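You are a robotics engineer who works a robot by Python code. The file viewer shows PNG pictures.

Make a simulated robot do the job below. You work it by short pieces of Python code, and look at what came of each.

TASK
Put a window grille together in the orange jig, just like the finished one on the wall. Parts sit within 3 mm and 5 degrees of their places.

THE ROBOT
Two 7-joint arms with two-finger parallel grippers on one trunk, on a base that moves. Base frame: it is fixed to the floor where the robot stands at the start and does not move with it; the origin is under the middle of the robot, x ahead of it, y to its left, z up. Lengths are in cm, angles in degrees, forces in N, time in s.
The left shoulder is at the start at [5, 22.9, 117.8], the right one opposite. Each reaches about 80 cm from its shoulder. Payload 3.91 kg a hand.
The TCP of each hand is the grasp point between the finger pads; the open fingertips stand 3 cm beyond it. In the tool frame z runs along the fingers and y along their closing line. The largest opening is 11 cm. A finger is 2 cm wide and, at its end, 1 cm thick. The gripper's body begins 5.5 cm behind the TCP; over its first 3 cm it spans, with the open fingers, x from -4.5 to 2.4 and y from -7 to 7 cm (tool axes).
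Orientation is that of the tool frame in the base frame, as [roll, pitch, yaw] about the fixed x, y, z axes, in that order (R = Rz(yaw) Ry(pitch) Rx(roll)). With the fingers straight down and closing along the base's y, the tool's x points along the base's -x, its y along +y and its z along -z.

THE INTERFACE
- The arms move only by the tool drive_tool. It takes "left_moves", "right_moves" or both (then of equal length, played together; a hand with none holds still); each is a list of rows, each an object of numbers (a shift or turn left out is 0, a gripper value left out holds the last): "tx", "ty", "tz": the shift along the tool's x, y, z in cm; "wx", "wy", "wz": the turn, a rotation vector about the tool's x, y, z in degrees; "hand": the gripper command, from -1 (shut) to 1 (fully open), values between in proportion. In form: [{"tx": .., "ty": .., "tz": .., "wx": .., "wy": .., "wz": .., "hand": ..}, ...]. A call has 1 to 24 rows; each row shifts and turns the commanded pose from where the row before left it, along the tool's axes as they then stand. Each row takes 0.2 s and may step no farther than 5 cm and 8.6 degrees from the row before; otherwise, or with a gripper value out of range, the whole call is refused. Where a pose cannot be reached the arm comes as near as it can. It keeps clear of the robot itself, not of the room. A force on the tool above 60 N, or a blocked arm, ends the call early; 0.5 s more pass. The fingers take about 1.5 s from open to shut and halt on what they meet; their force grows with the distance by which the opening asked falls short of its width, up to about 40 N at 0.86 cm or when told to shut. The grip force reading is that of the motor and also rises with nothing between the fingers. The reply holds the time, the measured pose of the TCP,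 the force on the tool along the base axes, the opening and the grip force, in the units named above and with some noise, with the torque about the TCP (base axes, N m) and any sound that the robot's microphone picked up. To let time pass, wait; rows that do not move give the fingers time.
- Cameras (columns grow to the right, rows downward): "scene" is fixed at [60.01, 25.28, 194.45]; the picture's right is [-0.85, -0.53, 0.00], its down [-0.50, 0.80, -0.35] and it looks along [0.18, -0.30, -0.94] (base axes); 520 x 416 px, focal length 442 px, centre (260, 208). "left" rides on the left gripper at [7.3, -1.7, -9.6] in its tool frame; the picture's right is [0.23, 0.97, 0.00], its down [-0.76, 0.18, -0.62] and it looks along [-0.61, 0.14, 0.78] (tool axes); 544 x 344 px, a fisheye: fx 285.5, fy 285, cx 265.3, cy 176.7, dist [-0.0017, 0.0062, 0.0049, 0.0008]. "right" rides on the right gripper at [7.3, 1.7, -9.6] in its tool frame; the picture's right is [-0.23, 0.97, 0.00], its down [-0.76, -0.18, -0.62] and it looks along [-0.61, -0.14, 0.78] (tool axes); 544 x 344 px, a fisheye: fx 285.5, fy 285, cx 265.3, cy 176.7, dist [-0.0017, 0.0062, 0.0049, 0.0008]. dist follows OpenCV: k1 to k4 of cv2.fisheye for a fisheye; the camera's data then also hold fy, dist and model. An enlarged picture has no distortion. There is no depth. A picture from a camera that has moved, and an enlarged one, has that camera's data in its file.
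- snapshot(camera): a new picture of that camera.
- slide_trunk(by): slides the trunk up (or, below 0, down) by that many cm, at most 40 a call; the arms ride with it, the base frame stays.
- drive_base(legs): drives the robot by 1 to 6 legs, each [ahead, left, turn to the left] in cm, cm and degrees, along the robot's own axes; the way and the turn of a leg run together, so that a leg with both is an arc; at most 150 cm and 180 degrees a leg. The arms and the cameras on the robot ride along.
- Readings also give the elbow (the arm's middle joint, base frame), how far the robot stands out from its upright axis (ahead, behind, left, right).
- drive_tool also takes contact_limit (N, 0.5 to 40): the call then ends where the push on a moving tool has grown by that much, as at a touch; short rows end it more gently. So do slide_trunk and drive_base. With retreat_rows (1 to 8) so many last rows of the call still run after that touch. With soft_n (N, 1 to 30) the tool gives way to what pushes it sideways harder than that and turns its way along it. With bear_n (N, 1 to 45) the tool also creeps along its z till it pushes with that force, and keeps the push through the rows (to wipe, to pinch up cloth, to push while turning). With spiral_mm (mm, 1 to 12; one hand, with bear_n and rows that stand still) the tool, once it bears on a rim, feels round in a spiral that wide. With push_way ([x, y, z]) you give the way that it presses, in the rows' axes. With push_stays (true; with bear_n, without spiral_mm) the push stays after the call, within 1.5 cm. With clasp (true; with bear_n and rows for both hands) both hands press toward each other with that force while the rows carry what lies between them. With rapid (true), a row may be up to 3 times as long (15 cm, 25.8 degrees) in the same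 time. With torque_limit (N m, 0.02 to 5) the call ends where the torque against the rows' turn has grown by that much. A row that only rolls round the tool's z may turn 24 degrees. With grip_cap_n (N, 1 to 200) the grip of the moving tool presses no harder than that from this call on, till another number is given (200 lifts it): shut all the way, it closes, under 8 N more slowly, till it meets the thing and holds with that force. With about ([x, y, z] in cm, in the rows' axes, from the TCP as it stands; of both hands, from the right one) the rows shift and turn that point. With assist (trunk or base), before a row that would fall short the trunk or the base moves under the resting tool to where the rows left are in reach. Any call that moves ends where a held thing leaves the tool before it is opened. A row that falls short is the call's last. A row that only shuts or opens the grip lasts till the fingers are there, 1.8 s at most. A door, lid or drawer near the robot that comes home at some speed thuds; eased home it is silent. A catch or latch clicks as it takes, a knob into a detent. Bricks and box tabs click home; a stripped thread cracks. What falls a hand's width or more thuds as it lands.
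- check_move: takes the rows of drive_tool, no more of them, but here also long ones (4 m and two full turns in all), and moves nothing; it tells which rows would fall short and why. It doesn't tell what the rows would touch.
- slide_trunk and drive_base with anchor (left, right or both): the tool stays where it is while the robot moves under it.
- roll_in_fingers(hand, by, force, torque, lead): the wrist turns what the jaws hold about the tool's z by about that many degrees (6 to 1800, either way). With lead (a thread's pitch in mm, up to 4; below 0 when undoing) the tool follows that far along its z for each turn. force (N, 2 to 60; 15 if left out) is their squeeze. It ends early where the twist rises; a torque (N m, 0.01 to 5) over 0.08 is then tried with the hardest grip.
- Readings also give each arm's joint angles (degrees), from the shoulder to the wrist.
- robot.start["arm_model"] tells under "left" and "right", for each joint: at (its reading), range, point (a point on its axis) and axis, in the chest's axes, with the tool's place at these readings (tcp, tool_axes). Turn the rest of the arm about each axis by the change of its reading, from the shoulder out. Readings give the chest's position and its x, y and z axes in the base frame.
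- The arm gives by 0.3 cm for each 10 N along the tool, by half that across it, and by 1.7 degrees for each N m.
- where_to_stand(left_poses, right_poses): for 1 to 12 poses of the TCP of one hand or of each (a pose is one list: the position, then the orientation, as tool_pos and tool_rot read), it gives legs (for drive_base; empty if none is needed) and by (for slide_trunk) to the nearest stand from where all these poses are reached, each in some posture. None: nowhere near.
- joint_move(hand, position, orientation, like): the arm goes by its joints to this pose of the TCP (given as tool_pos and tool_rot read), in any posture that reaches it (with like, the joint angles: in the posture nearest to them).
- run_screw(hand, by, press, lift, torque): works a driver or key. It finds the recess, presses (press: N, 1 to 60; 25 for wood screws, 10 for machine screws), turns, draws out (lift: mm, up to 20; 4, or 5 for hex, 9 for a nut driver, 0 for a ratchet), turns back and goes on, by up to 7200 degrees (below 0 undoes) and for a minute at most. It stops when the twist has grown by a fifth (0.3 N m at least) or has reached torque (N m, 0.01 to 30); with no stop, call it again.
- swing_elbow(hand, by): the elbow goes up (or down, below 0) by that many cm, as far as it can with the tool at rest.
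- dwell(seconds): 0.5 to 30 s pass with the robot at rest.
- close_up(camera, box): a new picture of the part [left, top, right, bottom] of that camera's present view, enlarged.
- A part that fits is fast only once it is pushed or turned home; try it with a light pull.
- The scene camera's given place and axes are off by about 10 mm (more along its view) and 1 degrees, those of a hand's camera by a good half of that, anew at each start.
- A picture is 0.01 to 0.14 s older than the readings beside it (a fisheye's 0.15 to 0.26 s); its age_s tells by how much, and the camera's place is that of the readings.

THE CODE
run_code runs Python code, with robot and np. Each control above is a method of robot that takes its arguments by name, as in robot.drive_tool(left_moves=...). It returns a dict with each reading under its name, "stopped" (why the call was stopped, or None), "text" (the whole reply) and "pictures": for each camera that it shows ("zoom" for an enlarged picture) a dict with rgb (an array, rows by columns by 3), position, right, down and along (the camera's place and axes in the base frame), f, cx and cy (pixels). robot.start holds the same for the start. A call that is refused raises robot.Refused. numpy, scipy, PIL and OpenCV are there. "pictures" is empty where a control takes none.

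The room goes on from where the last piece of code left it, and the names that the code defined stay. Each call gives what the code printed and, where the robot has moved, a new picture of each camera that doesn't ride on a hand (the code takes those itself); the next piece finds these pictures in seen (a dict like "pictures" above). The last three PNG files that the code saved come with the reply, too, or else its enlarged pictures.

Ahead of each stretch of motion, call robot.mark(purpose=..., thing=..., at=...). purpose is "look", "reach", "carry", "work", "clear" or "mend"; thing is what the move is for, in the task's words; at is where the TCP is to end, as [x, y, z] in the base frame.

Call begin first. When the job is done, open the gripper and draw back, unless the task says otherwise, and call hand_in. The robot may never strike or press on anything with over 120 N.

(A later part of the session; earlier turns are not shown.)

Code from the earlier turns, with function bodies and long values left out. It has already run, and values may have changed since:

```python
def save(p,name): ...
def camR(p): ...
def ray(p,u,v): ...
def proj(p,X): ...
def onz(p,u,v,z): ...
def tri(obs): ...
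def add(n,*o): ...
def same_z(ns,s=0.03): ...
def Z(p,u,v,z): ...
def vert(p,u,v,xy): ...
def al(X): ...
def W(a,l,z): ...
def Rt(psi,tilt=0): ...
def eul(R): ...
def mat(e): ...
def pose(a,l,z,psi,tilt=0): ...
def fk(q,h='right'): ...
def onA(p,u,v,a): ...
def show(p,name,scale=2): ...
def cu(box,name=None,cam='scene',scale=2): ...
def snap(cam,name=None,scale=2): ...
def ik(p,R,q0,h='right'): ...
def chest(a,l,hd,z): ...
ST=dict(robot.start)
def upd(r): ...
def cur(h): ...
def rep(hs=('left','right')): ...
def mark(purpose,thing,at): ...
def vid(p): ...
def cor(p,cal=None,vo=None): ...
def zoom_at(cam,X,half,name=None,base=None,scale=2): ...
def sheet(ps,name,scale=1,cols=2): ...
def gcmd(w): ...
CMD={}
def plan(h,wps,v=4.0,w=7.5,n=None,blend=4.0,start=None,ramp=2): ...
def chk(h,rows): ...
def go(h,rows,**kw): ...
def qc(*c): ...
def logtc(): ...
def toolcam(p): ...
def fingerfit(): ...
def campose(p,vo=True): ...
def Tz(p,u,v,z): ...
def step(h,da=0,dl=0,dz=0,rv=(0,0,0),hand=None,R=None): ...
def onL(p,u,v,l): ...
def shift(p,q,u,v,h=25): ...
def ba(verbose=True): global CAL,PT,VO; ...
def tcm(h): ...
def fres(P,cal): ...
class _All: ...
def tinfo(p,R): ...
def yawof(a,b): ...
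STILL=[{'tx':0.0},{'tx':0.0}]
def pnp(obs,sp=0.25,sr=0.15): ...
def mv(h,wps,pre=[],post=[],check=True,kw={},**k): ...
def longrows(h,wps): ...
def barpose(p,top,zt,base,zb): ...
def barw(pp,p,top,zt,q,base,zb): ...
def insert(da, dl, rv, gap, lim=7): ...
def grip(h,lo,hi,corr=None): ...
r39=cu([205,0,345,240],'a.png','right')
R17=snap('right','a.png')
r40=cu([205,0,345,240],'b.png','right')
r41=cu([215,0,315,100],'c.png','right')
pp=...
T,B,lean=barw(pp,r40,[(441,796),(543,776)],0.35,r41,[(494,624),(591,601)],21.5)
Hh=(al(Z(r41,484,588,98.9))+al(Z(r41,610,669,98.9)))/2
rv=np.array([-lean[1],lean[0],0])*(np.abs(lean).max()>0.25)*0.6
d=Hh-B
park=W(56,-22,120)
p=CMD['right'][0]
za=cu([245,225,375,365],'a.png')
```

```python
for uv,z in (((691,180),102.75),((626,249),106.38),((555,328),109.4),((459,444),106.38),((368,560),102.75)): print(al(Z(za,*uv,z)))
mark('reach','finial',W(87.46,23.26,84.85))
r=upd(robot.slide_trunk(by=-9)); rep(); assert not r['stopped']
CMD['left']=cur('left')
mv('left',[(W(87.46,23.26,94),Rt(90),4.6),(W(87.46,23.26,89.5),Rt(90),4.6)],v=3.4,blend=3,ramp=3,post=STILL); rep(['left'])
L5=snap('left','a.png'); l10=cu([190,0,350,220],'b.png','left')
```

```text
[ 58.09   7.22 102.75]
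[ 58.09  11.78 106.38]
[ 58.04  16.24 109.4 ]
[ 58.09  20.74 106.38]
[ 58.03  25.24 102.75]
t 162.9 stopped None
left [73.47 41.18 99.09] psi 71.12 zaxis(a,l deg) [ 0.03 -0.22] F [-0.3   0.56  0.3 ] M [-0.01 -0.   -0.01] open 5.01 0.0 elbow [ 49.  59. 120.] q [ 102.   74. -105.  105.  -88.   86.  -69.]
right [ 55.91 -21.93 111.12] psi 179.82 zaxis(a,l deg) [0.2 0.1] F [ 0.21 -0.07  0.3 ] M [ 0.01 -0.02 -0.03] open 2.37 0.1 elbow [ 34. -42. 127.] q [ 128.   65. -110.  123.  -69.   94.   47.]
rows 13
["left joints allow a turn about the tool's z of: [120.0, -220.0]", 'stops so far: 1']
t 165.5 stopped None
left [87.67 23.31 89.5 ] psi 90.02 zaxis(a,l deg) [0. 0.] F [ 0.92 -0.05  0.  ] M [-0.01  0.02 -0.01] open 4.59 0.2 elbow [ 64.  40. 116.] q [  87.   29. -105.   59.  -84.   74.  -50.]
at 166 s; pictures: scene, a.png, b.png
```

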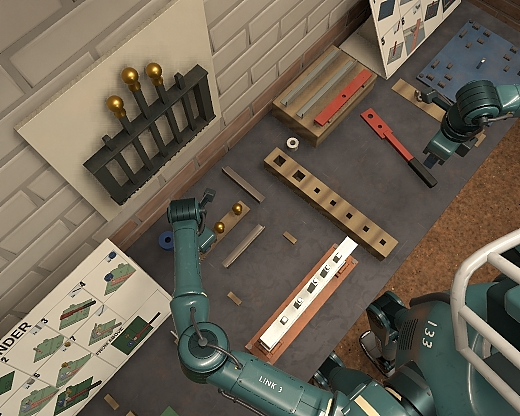

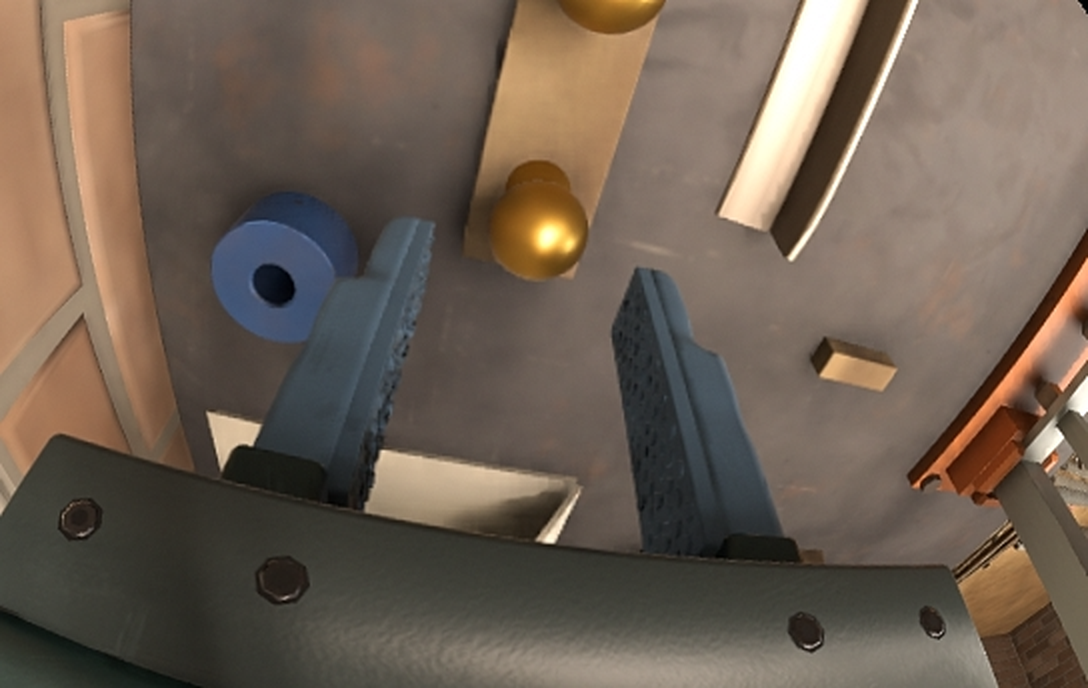

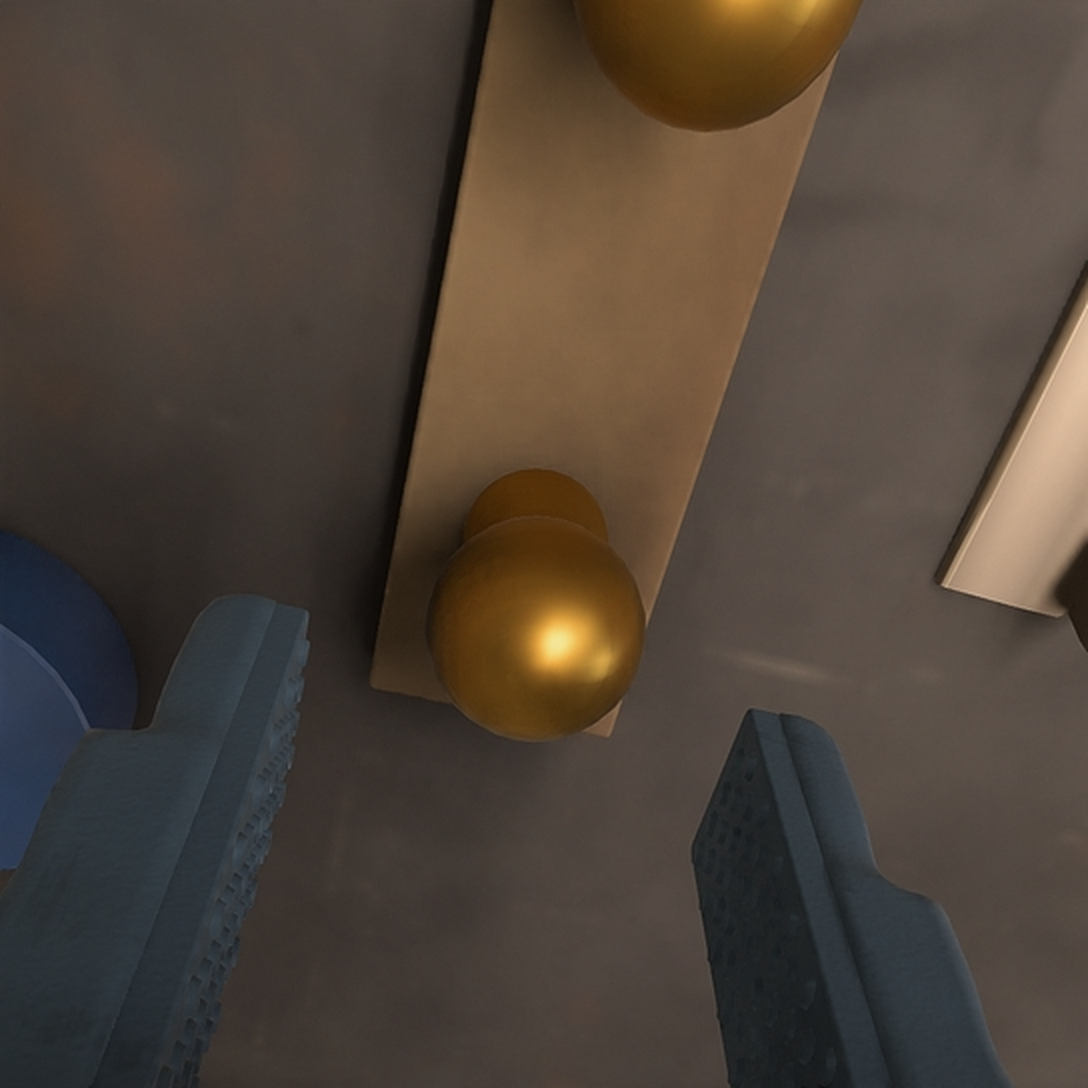

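```python
def sphere(p,pts,r=None,z=None):
    c=cor(toolcam(p)); D=np.array([ray(c,u/2,v/2)[1] for u,v in pts]); n=np.linalg.lstsq(D,np.ones(len(D)),rcond=None)[0]
    ca=1/np.linalg.norm(n); n*=ca; sa=np.sqrt(1-ca*ca)
    t=r/sa if r else (z-c['position'][2])/n[2]
    return c['position']+t*n,t*sa
b,rad=sphere(l10,[(427,628),(536,516),(646,629),(536,742)],z=5.86); print(b,rad,sphere(l10,[(427,628),(536,516),(646,629),(536,742)],r=1.3))
def circ(P):
    P=np.array(P)[:,:2]; s=np.linalg.lstsq(np.c_[2*P,np.ones(len(P))],(P**2).sum(1),rcond=None)[0]; return s[:2],np.sqrt(s[2]+s[:2]@s[:2])
for zz in(8.4,8.6,8.8): print(zz,circ([Tz(l10,*q,zz) for q in [(464,535),(485,489),(536,468),(587,489),(607,535)]]))
R=cur('left')[1]; tcp=PT['ball3']-R@b; print('TCP in map',al(tcp))
CMD['left']=(tcp,Rt(90))
mv('left',[(W(87.46,23.26,84.85),Rt(90))],v=1.6,ramp=2,post=[{'hand':-1}],kw=dict(grip_cap_n=25)); rep(['left'])
l11=cu([190,0,350,220],'a.png','left')
```

```text
[-0.1   0.29  5.86] 1.3973213906676465 (array([0.38, 0.17, 4.87]), np.float64(1.3))
8.4 (array([0.06, 0.23]), np.float64(1.0222646857240312))
8.6 (array([-0.02,  0.25]), np.float64(1.0344859369616708))
8.8 (array([-0.1 ,  0.27]), np.float64(1.0467071881993109))
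TCP in map [87.75 23.16 89.5 ]
rows 6
["left joints allow a turn about the tool's z of: [120.0, -220.0]", 'stops so far: 1']
t 167.9 stopped None
left [87.35 23.36 84.91] psi 90.12 zaxis(a,l deg) [0. 0.] F [-0.13  0.18 -0.2 ] M [0.02 0.02 0.05] open 2.69 23.6 elbow [ 64.  39. 114.] q [  82.   28. -106.   56.  -85.   70.  -51.]
at 168 s; pictures: scene, a.png
```

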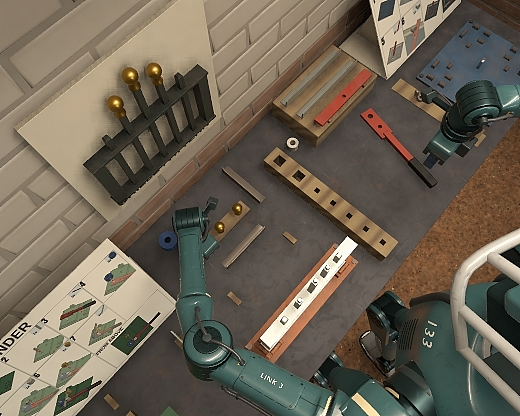

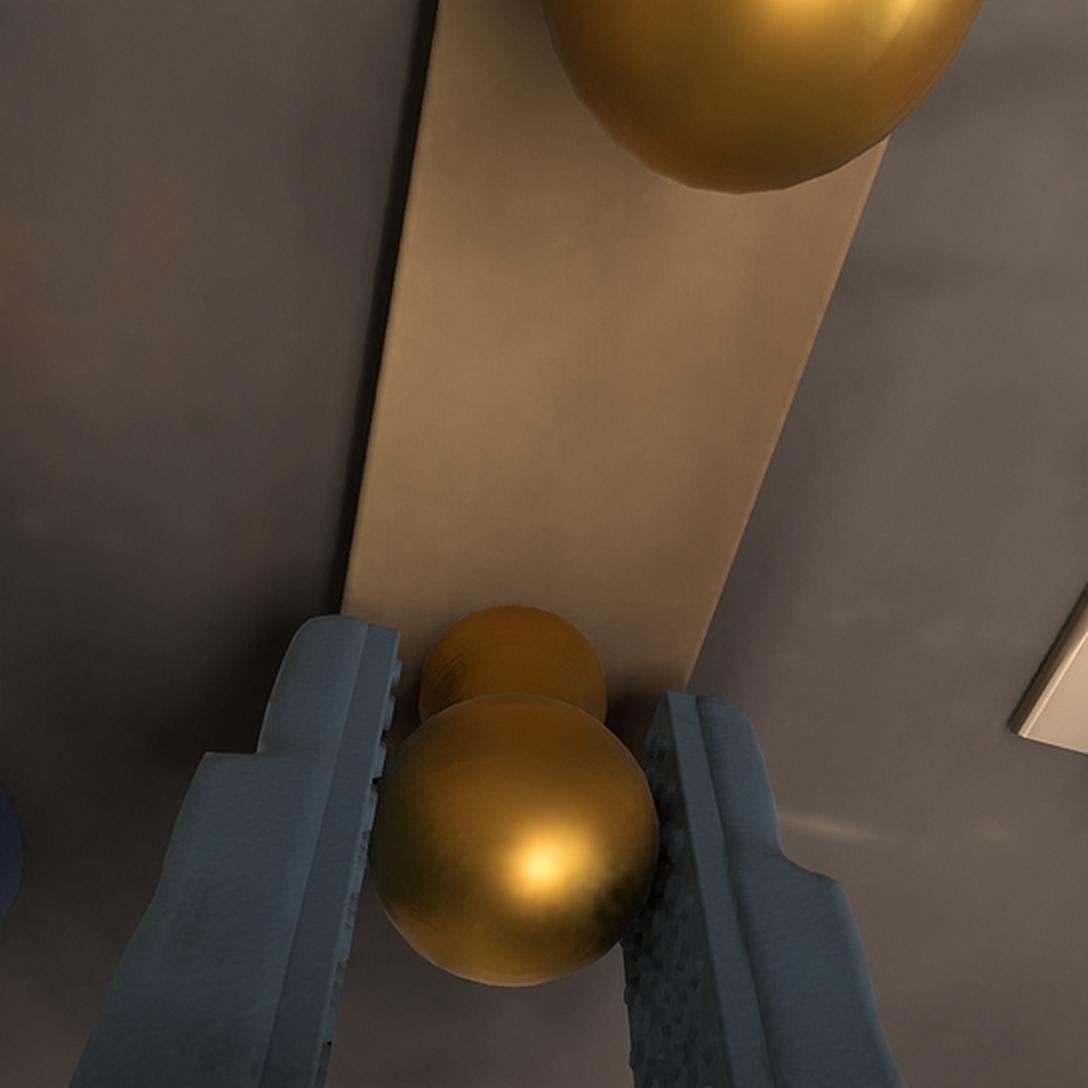

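```python
b,_=sphere(l11,[(369,838),(513,692),(658,838),(513,986)],r=1.4); print(b,circ([Tz(l11,*q,b[2]+2.95) for q in [(419,695),(447,631),(513,604),(580,631),(606,695)]]))
mark('carry','finial',W(58.09,11.74,109.4))
mv('left',[(W(87.46,23.26,92),Rt(90)),(W(70,12.5,113.5),Rt(90)),(W(58.09,11.74,113.5),Rt(90)),(W(58.09,11.74,111.6),Rt(90))],v=3.6,blend=[3.5,6,1.5],ramp=3,post=STILL); rep(['left'])
L6=snap('left','a.png'); l12=cu([190,0,350,220],'b.png','left'); za=zoom_at('scene',W(87,18,82),40,'c.png')
```

```text
[-0.02  0.05  1.16] (array([-0.07,  0.01]), np.float64(1.083822836058361))
rows 19
["left joints allow a turn about the tool's z of: [190.0, -210.0]", 'stops so far: 1']
t 171.8 stopped None
left [ 57.87  11.81 111.46] psi 90.12 zaxis(a,l deg) [0. 0.] F [ 0.2   0.64 -1.5 ] M [0.02 0.01 0.02] open 2.69 23.3 elbow [ 61.  42. 131.] q [117.  31. -92. 122. -64.  88.   9.]
at 172 s; pictures: scene, a.png, b.png, c.png
```

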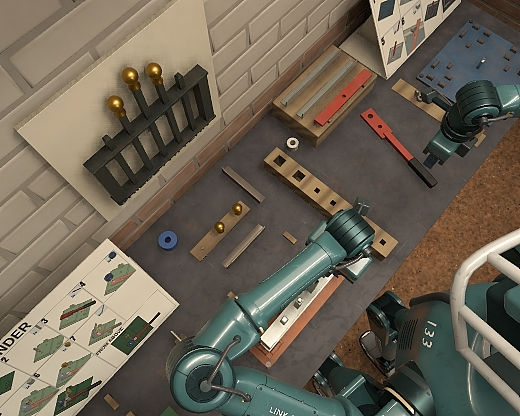

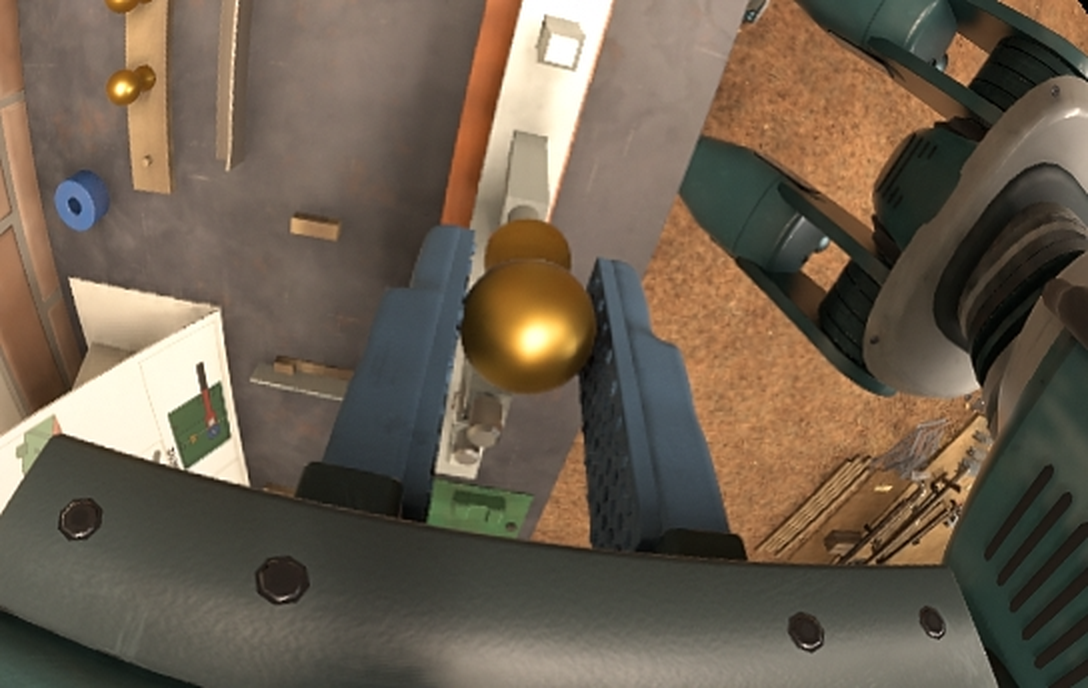

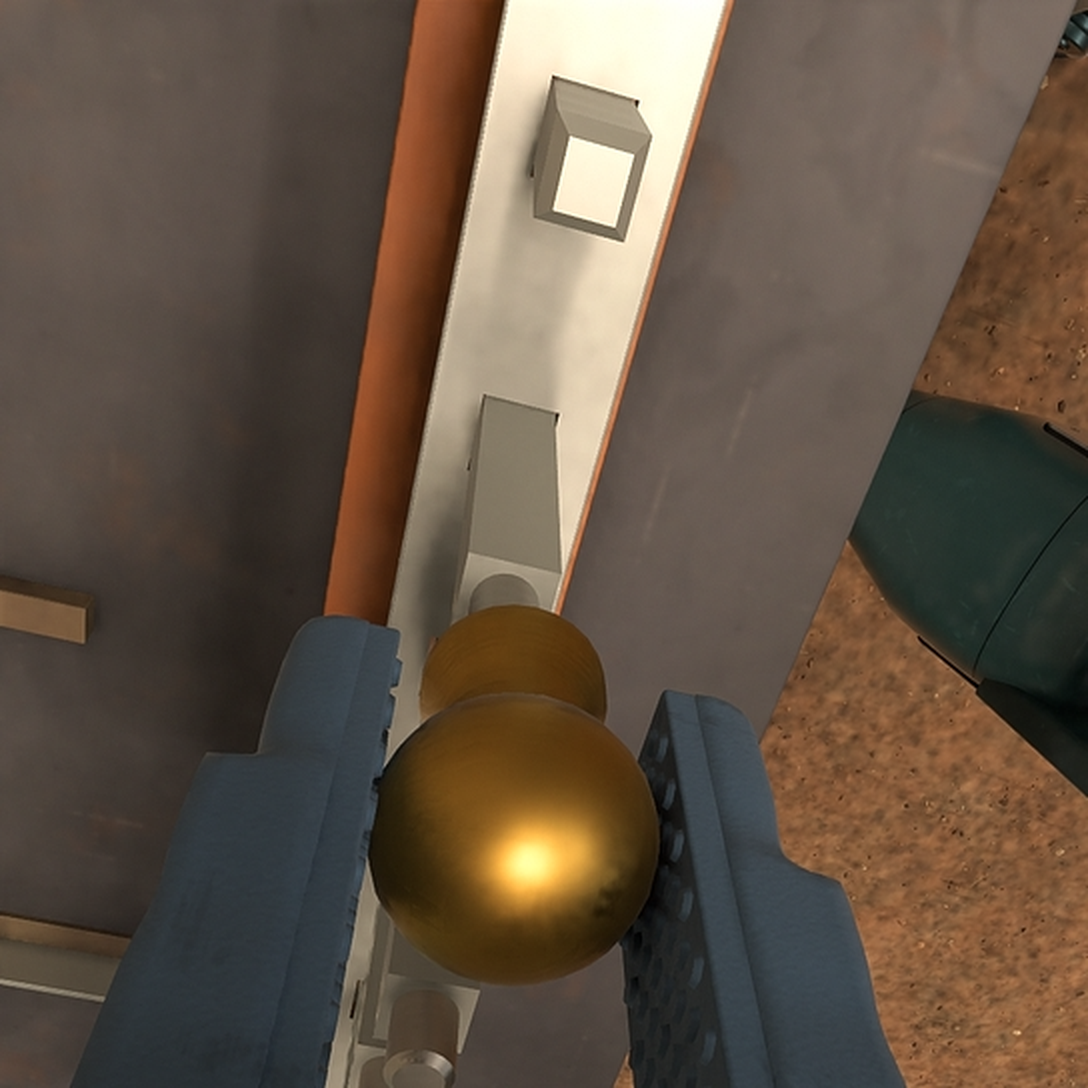

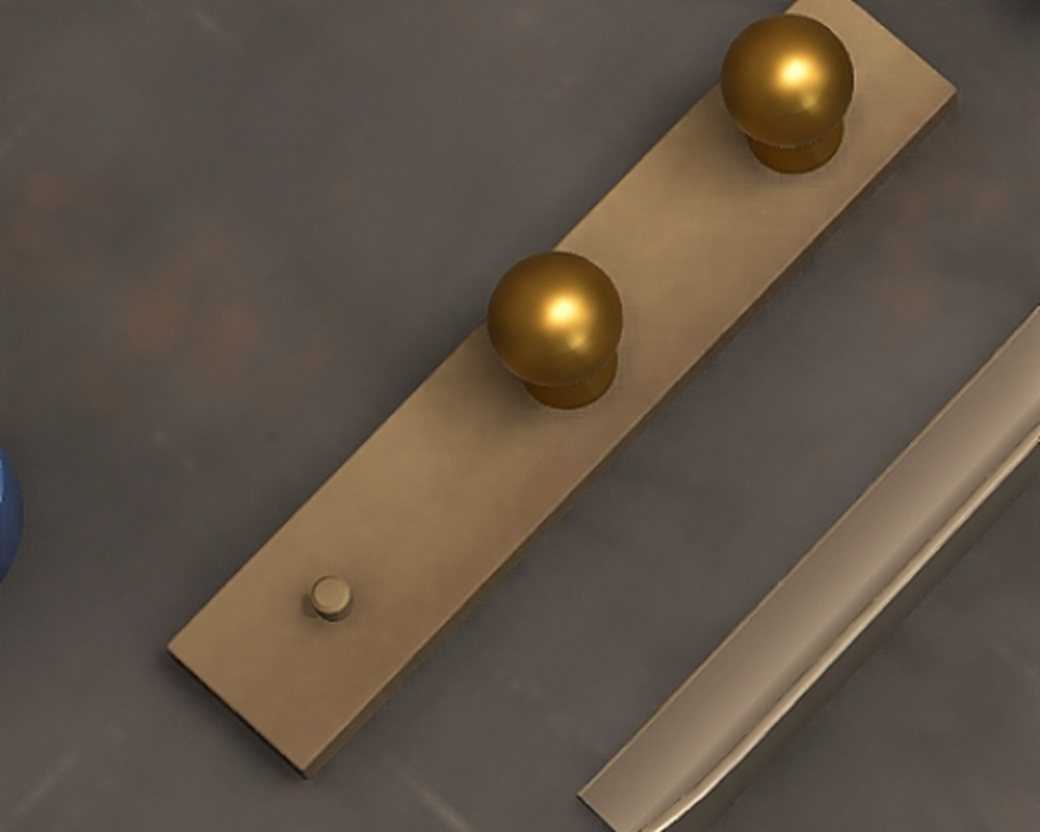

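```python
PT['top1']=W(58.09,7.2,102.75); PT['pin3']=W(58.06,16.22,109.4); PT['pin2']=W(58.09,11.73,106.38); PT['pin4']=W(58.09,20.72,106.38); PT['board']=W(81.65,37.79,80.18)
pp=pnp([(l12,'top1',*qc((570,135),(635,153),(615,228),(551,209))),(l12,'pin3',419,1079),(L6,'ball2',123,88),(L6,'board',220,309),(l12,PT['T2']+W(.65,-.65,0),484,394),(l12,PT['T2']+W(-.65,-.65,0),559,414),(l12,PT['T1']+W(.65,-.65,0),553,75),(l12,PT['T1']+W(-.65,-.65,0),639,101),(L6,'Tnl',477,478)],sr=0.3)
zs=105.18
s1,s2=al(Z(l12,467,551,zs)),al(Z(l12,560,573,zs)); print(s1,s2); S=(s1+s2)/2+[0,.6,0]
F=al(pp[0]+pp[1]@np.array([-.04,.02,4.1])); print(S,F,S-F)
```

```text
pnp [-0.17 -0.01 -0.25  0.04  0.15  0.11] res [0.5 2.4 0.  0.1 1.  0.5 0.1 0.4 0.3 0.3 1.1 0.4 1.6 0.4 0.6 0.9 1.8 0.8]
TCP pos [ 57.97  11.7  111.44] psi 90.10 tilt [-0.19 -0.12]
[ 58.72  11.13 105.18] [ 57.51  11.13 105.18]
[ 58.12  11.73 105.18] [ 57.93  11.73 107.34] [ 0.18 -0.01 -2.16]
at 172 s; pictures: none, as the robot has not moved
```

```python
d=S-F
def seat(d):
    gap=-d[2]
    rows=[step('left',d[0],d[1],-.2),step('left',0,0,-(gap-1.6))]+[step('left',0,0,-.25)]*8
    z0=cur('left')[0][2]; go('left',rows,contact_limit=8); rep(['left']); print('sank',round(z0-cur('left')[0][2],2),'expected',round(gap,2))
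seat(d)
l13=cu([190,0,350,220],'a.png','left'); L7=snap('left','b.png')
```

```text
["left joints allow a turn about the tool's z of: [190.0, -210.0]", 'heard: snap', 'stops so far: 1', "stopped in row 10 (left hand): the force on the tool changed by as much as was asked; the commanded pose now lies on the row's line, as far along as the tool got"]
t 174.5 stopped stopped in row 10 (left hand): the force on the tool changed by as much as was asked; the commanded pose now lies on the row's line, as far along as the tool got
left [ 58.1   11.76 109.29] psi 90.02 zaxis(a,l deg) [-0.2 -0. ] F [-0.44  0.23  0.4 ] M [-0.01  0.1  -0.01] open 2.69 24.2 elbow [ 62.  41. 130.] q [114.  31. -94. 123. -68.  86.  10.]
sank 2.17 expected 2.16
at 175 s; pictures: scene, a.png, b.png
```

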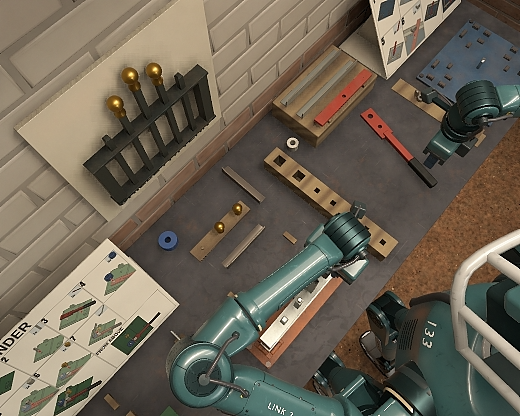

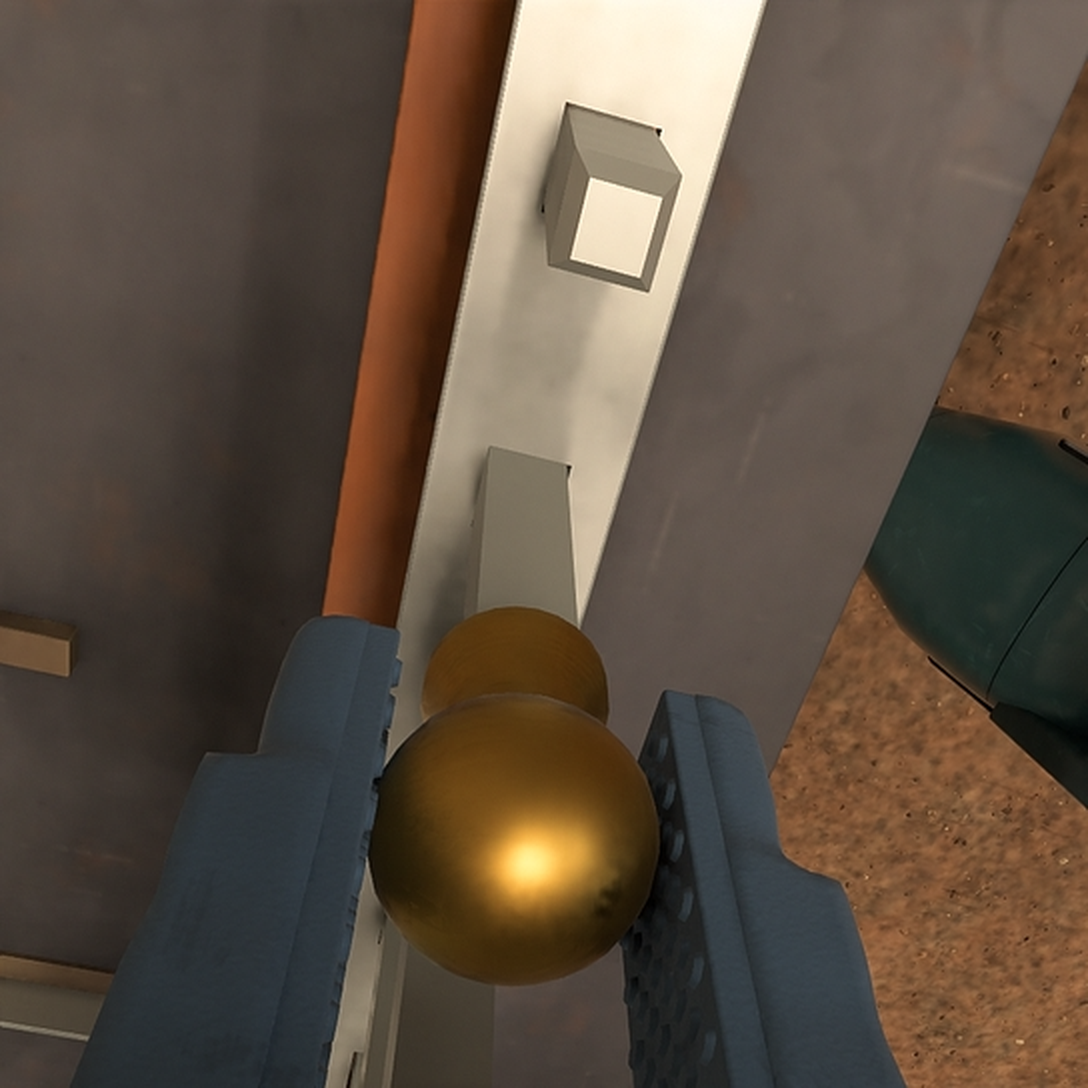

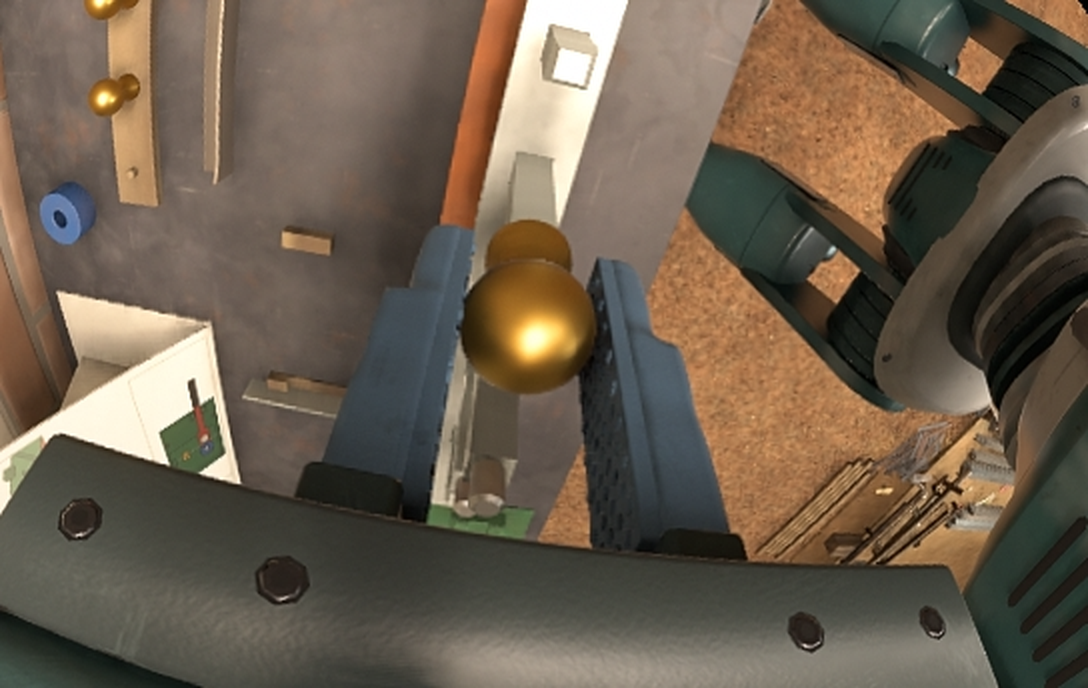

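```python
def pull():
    r=go('left',[step('left',-.03,0,.2),step('left',0,0,.2)]+[{'tx':0.0}]*3); print([l for l in r['text'].split('\n') if 'force' in l and 'left' in l]); rep(['left'])
mark('work','finial',W(58.1,11.73,109.7))
pull()
l14=cu([190,0,350,220],'a.png','left')
```

```text
["left joints allow a turn about the tool's z of: [190.0, -210.0]", 'stops so far: 1']
['left_contact_force: [-1.5, 0.2, -3.8]', 'left_mean force: [-0.51, -0.28, -4.18]', 'left_gripper_force: 23.7']
t 175.6 stopped None
left [ 58.14  11.8  109.57] psi 90.02 zaxis(a,l deg) [-0.3 -0. ] F [-1.51 -0.05 -3.8 ] M [-0.02  0.14 -0.02] open 2.69 23.7 elbow [ 61.  41. 130.] q [114.  31. -94. 123. -67.  86.  10.]
at 176 s; pictures: scene, a.png
```

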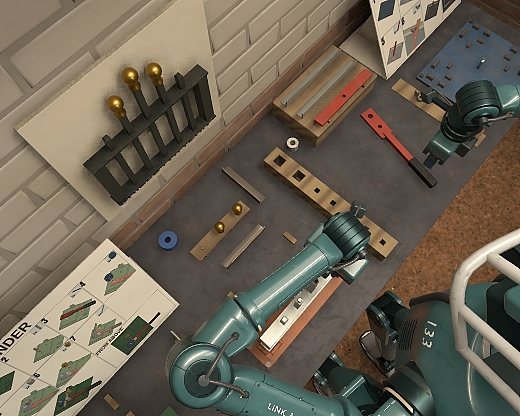

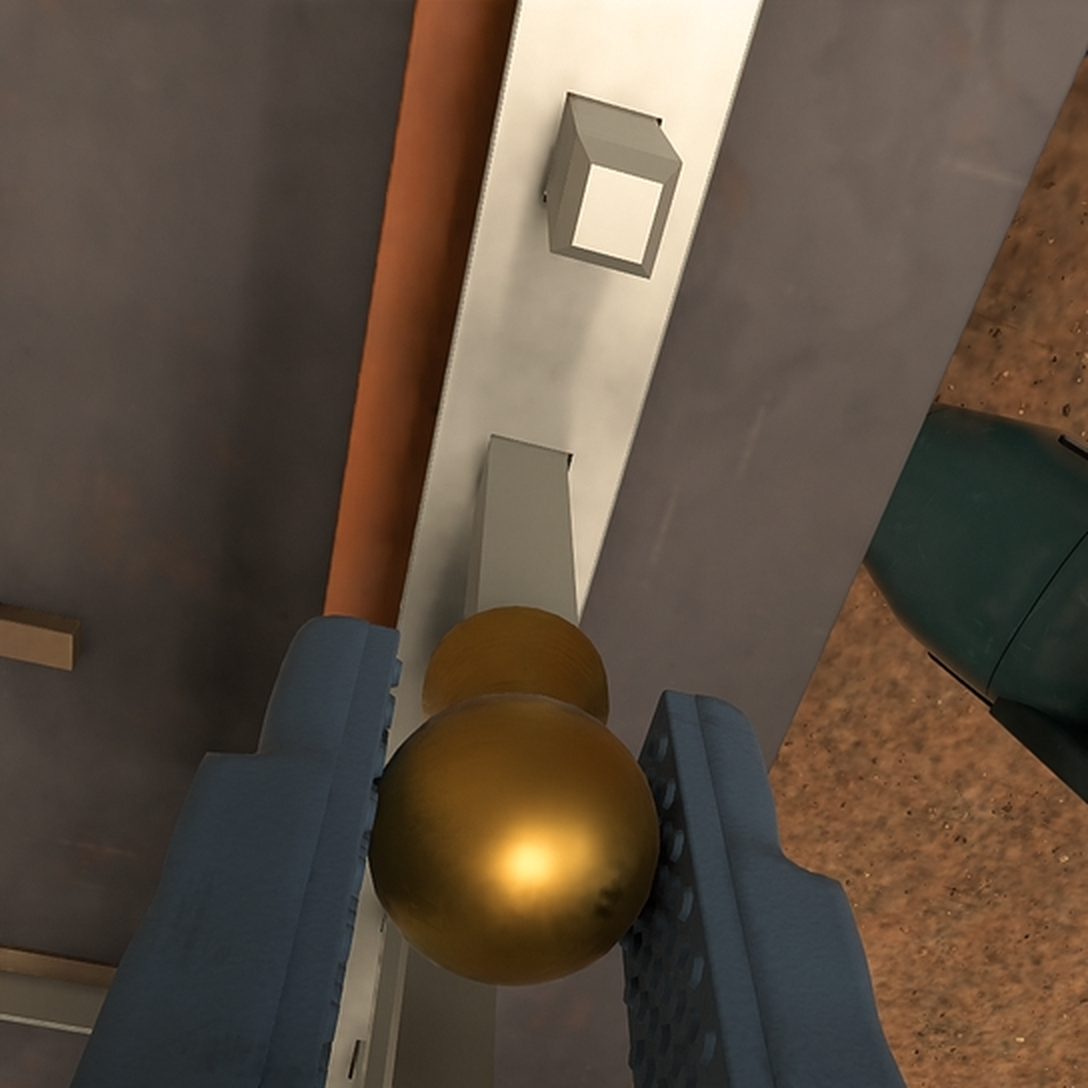

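```python
def letgo(l,z):
    mark('clear','finial',W(58.1,l,z+5))
    go('left',[step('left',0,0,-.25),step('left',0,0,-.17),{'hand':gcmd(4.6)}])
letgo(11.73,109.3)
CMD['left']=(W(58.24,11.73,109.38),Rt(90))
g=W(87.42,16.26,84.87)
mark('reach','finial',g)
mv('left',[(W(58.24,11.73,115.5),Rt(90)),(W(68,13,114),Rt(90)),(W(87.42,16.26,94),Rt(90)),(g,Rt(90))],v=3.6,blend=[2.5,5,4],ramp=3,post=STILL); rep(['left'])
l15=cu([190,0,350,220],'a.png','left'); za=cu([245,225,375,365],'b.png')
```

```text
["left joints allow a turn about the tool's z of: [190.0, -210.0]", 'stops so far: 1']
rows 20
["left joints allow a turn about the tool's z of: [120.0, -220.0]", 'stops so far: 1']
t 180.7 stopped None
left [87.26 16.27 84.74] psi 89.92 zaxis(a,l deg) [ 0.1 -0.1] F [-0.33  0.76  0.1 ] M [ 0.02  0.   -0.03] open 4.59 0.0 elbow [ 65.  34. 113.] q [  81.   17. -104.   50.  -86.   71.  -48.]
at 181 s; pictures: scene, a.png, b.png
```

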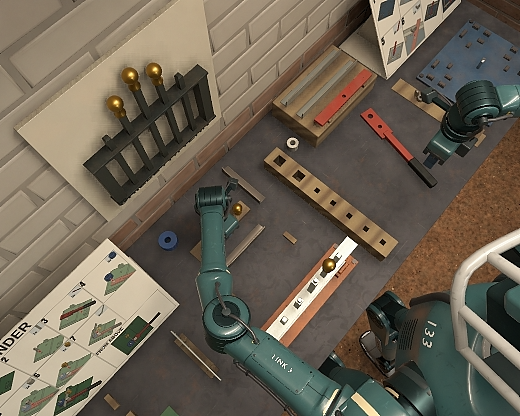

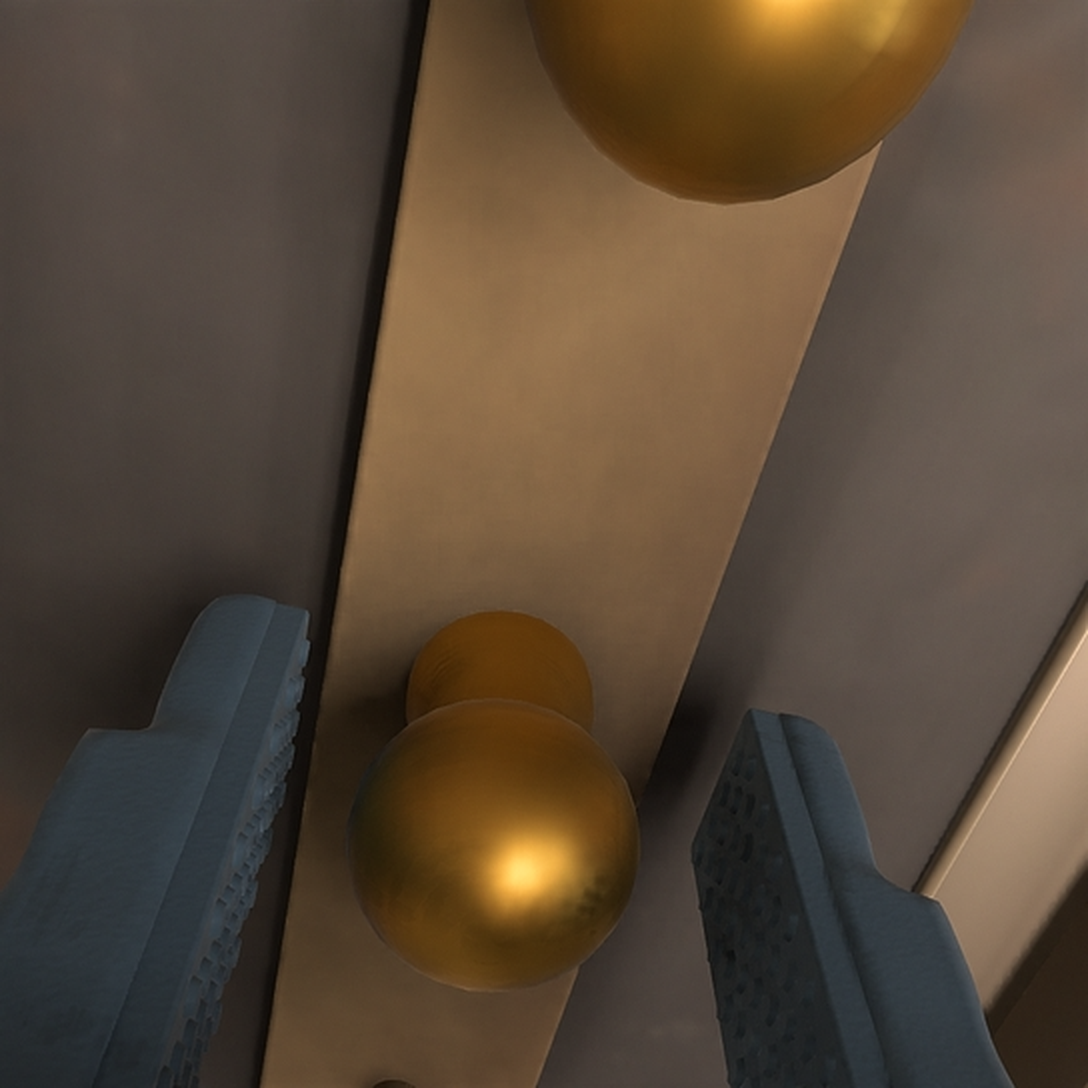

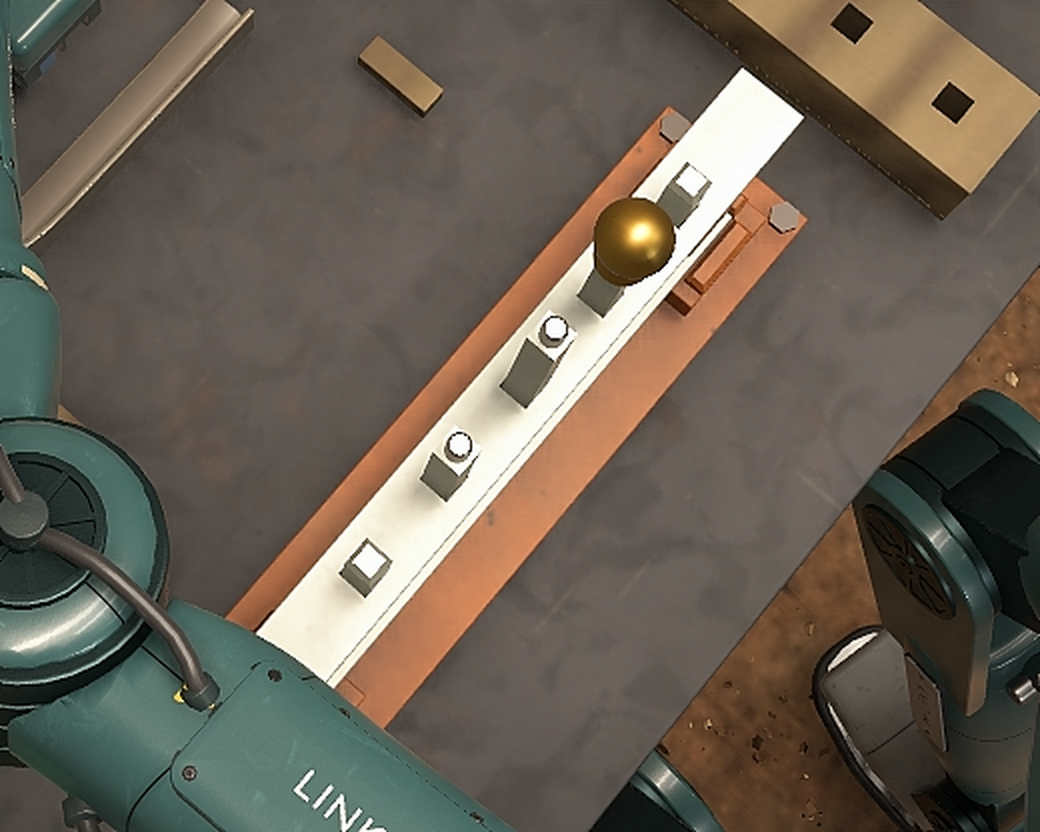

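```python
b,_=sphere(l15,[(348,845),(494,698),(639,845),(494,992)],r=1.4); print(b)
grip('left',2.5,2.85,corr=(-b[1],-b[0]*.7,0)); CMD['left']=(W(87.44,16.24,84.8),Rt(90))
mark('carry','finial',W(58.06,16.22,112.3))
mv('left',[(W(87.44,16.24,92),Rt(90)),(W(70,16.22,116.3),Rt(90)),(W(58.1,16.22,116.3),Rt(90)),(W(58.1,16.22,114.45),Rt(90))],v=3.6,blend=[3.5,6,1.5],ramp=3,post=STILL); rep(['left'])
L8=snap('left','a.png'); l16=cu([190,0,350,220],'b.png','left')
```

```text
[-0.09 -0.13  1.09]
["left joints allow a turn about the tool's z of: [120.0, -220.0]", 'stops so far: 1']
t 181.5 stopped None
left [87.41 16.45 84.82] psi 89.92 zaxis(a,l deg) [ 0.1 -0.1] F [-0.02  0.1   0.  ] M [-0.04  0.   -0.01] open 2.75 18.9 elbow [ 65.  34. 113.] q [  81.   17. -104.   49.  -86.   72.  -48.]
rows 19
["left joints allow a turn about the tool's z of: [180.0, -200.0]", 'stops so far: 1']
t 185.5 stopped None
left [ 57.98  16.16 114.39] psi 89.92 zaxis(a,l deg) [-0.  -0.1] F [-0.2  -0.64 -1.2 ] M [-0.02 -0.01 -0.01] open 2.7 23.5 elbow [ 59.  46. 131.] q [119.  40. -89. 124. -60.  94.   5.]
at 186 s; pictures: scene, a.png, b.png
```

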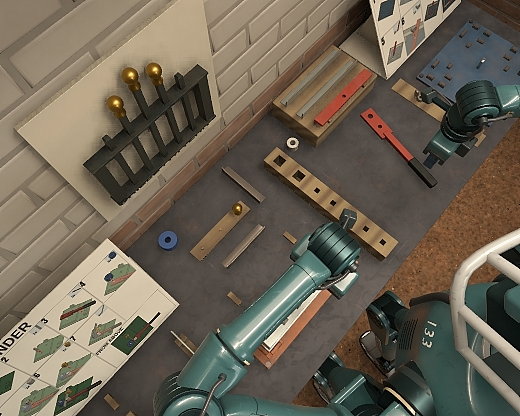

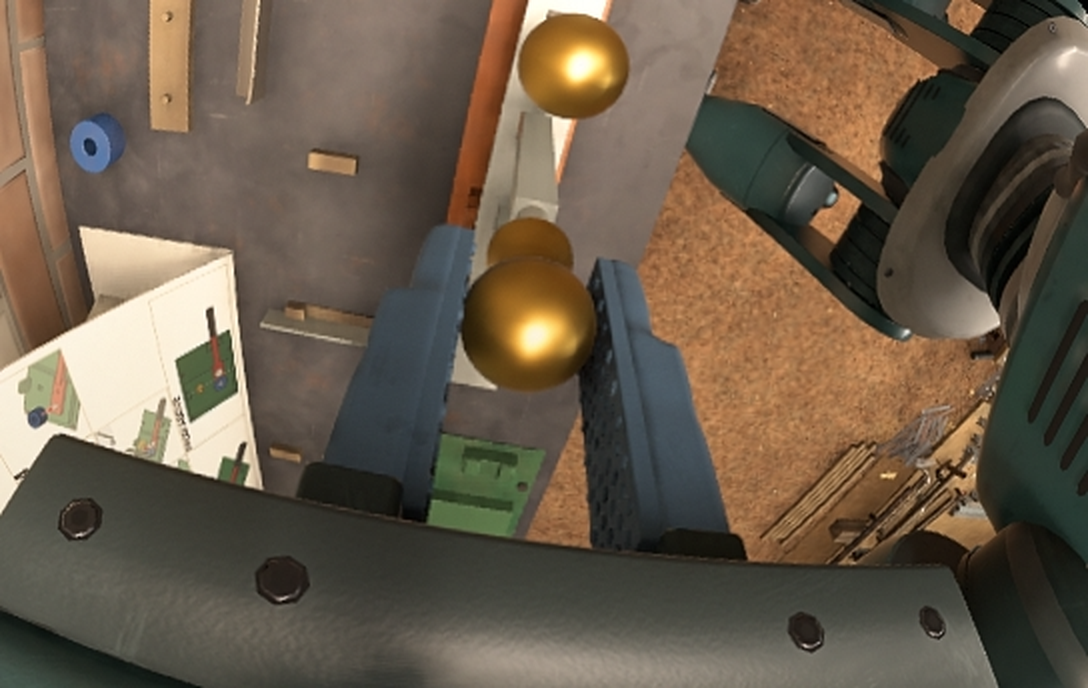

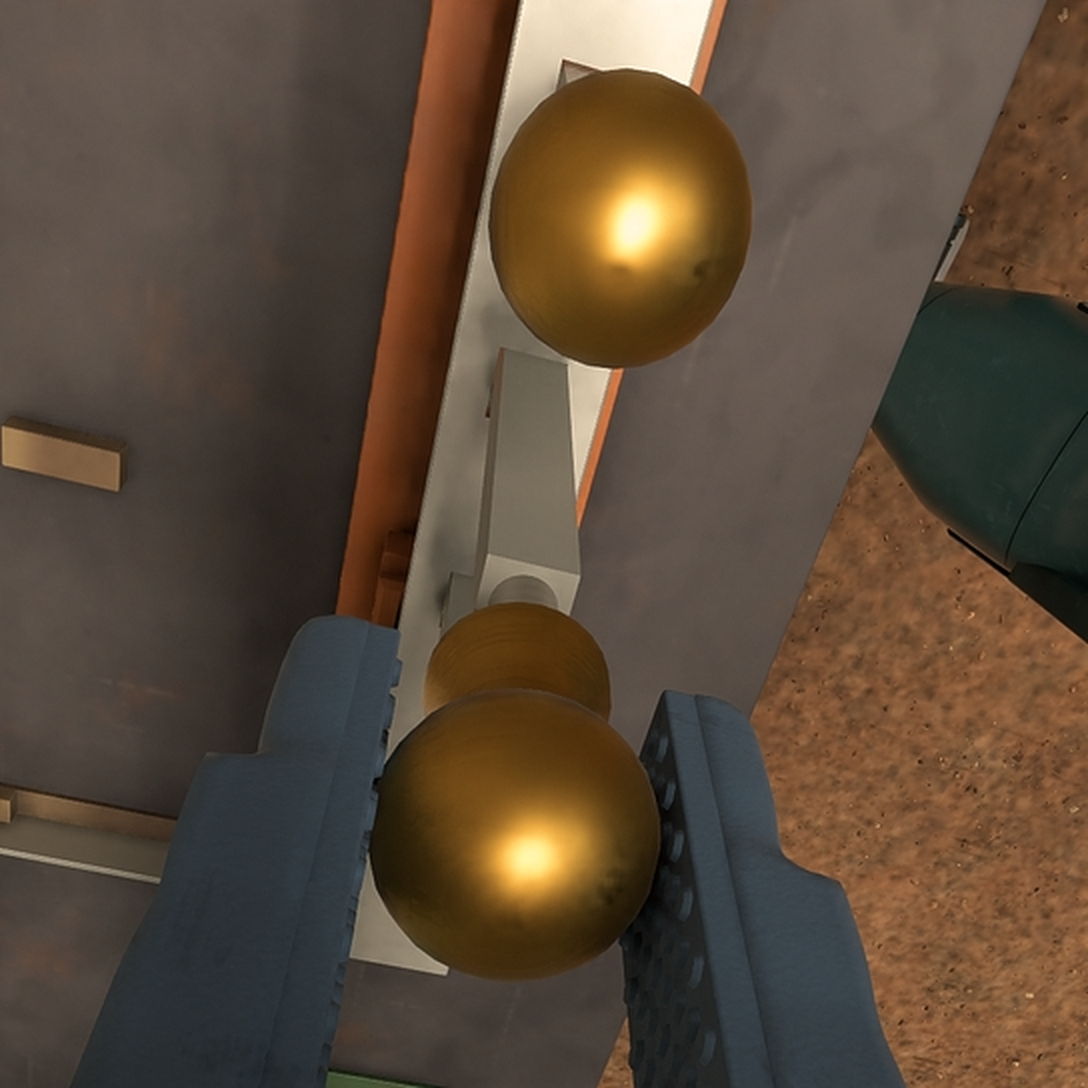

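```python
b,_=sphere(l16,[(370,834),(515,688),(659,834),(515,981)],r=1.4)
c,rr=circ([Tz(l16,*q,b[2]+2.95) for q in [(424,692),(451,628),(517,601),(584,628),(610,692)]]); print(b,c,rr)
pp=pnp([(L8,'board',232,252),(l16,PT['T3']+W(.65,-.65,0),500,347),(l16,PT['T3']+W(.65,.65,0),485,417),(l16,PT['T2']+W(.65,-.65,0),562,59),(l16,'Tnl',447,975)],sp=.15,sr=0.15)
zs=108.2
s1,s2=al(Z(l16,486,554,zs)),al(Z(l16,580,576,zs)); print(s1,s2); S=(s1+s2)/2+[0,.6,0]
F=al(pp[0]+pp[1]@np.r_[c,b[2]+2.95]); d=S-F; print(S,F,d); assert np.hypot(*d[:2])<.3
seat(d)
if 'snap' in ST['text']:
    mark('work','finial',W(58.06,16.22,112.7)); pull()
l17=cu([190,0,350,220],'a.png','left')
```

```text
[0.   0.06 1.21] [-0.04  0.05] 1.080269488575868
pnp [-0.15 -0.02 -0.15 -0.08 -0.06  0.13] res [0.9 0.3 0.  0.6 0.3 0.2 0.5 0.3 0.9 0.5]
TCP pos [ 58.09  16.24 114.34] psi 90.04 tilt [ 0.06 -0.07]
[ 58.64  15.59 108.2 ] [ 57.42  15.59 108.2 ]
[ 58.03  16.19 108.2 ] [ 58.05  16.27 110.18] [-0.01 -0.08 -1.98]
["left joints allow a turn about the tool's z of: [180.0, -200.0]", 'heard: snap', 'stops so far: 1', "stopped in row 10 (left hand): the force on the tool changed by as much as was asked; the commanded pose now lies on the row's line, as far along as the tool got"]
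t 188.2 stopped stopped in row 10 (left hand): the force on the tool changed by as much as was asked; the commanded pose now lies on the row's line, as far along as the tool got
left [ 58.12  16.32 112.29] psi 89.92 zaxis(a,l deg) [-0.  -0.1] F [0.41 1.18 0.2 ] M [-0.03  0.01  0.01] open 2.7 23.4 elbow [ 59.  47. 130.] q [118.  40. -92. 126. -63.  91.   6.]
sank 2.1 expected 1.98
["left joints allow a turn about the tool's z of: [180.0, -200.0]", 'stops so far: 1']
['left_contact_force: [-0.1, 0.1, -3.8]', 'left_mean force: [0.52, 0.14, -4.2]', 'left_gripper_force: 23.5']
t 189.3 stopped None
left [ 58.15  16.27 112.5 ] psi 89.92 zaxis(a,l deg) [-0.  0.] F [-0.12  0.08 -3.8 ] M [ 0.02 -0.03  0.01] open 2.7 23.5 elbow [ 59.  46. 130.] q [118.  40. -91. 126. -63.  91.   5.]
at 189 s; pictures: scene, a.png
```

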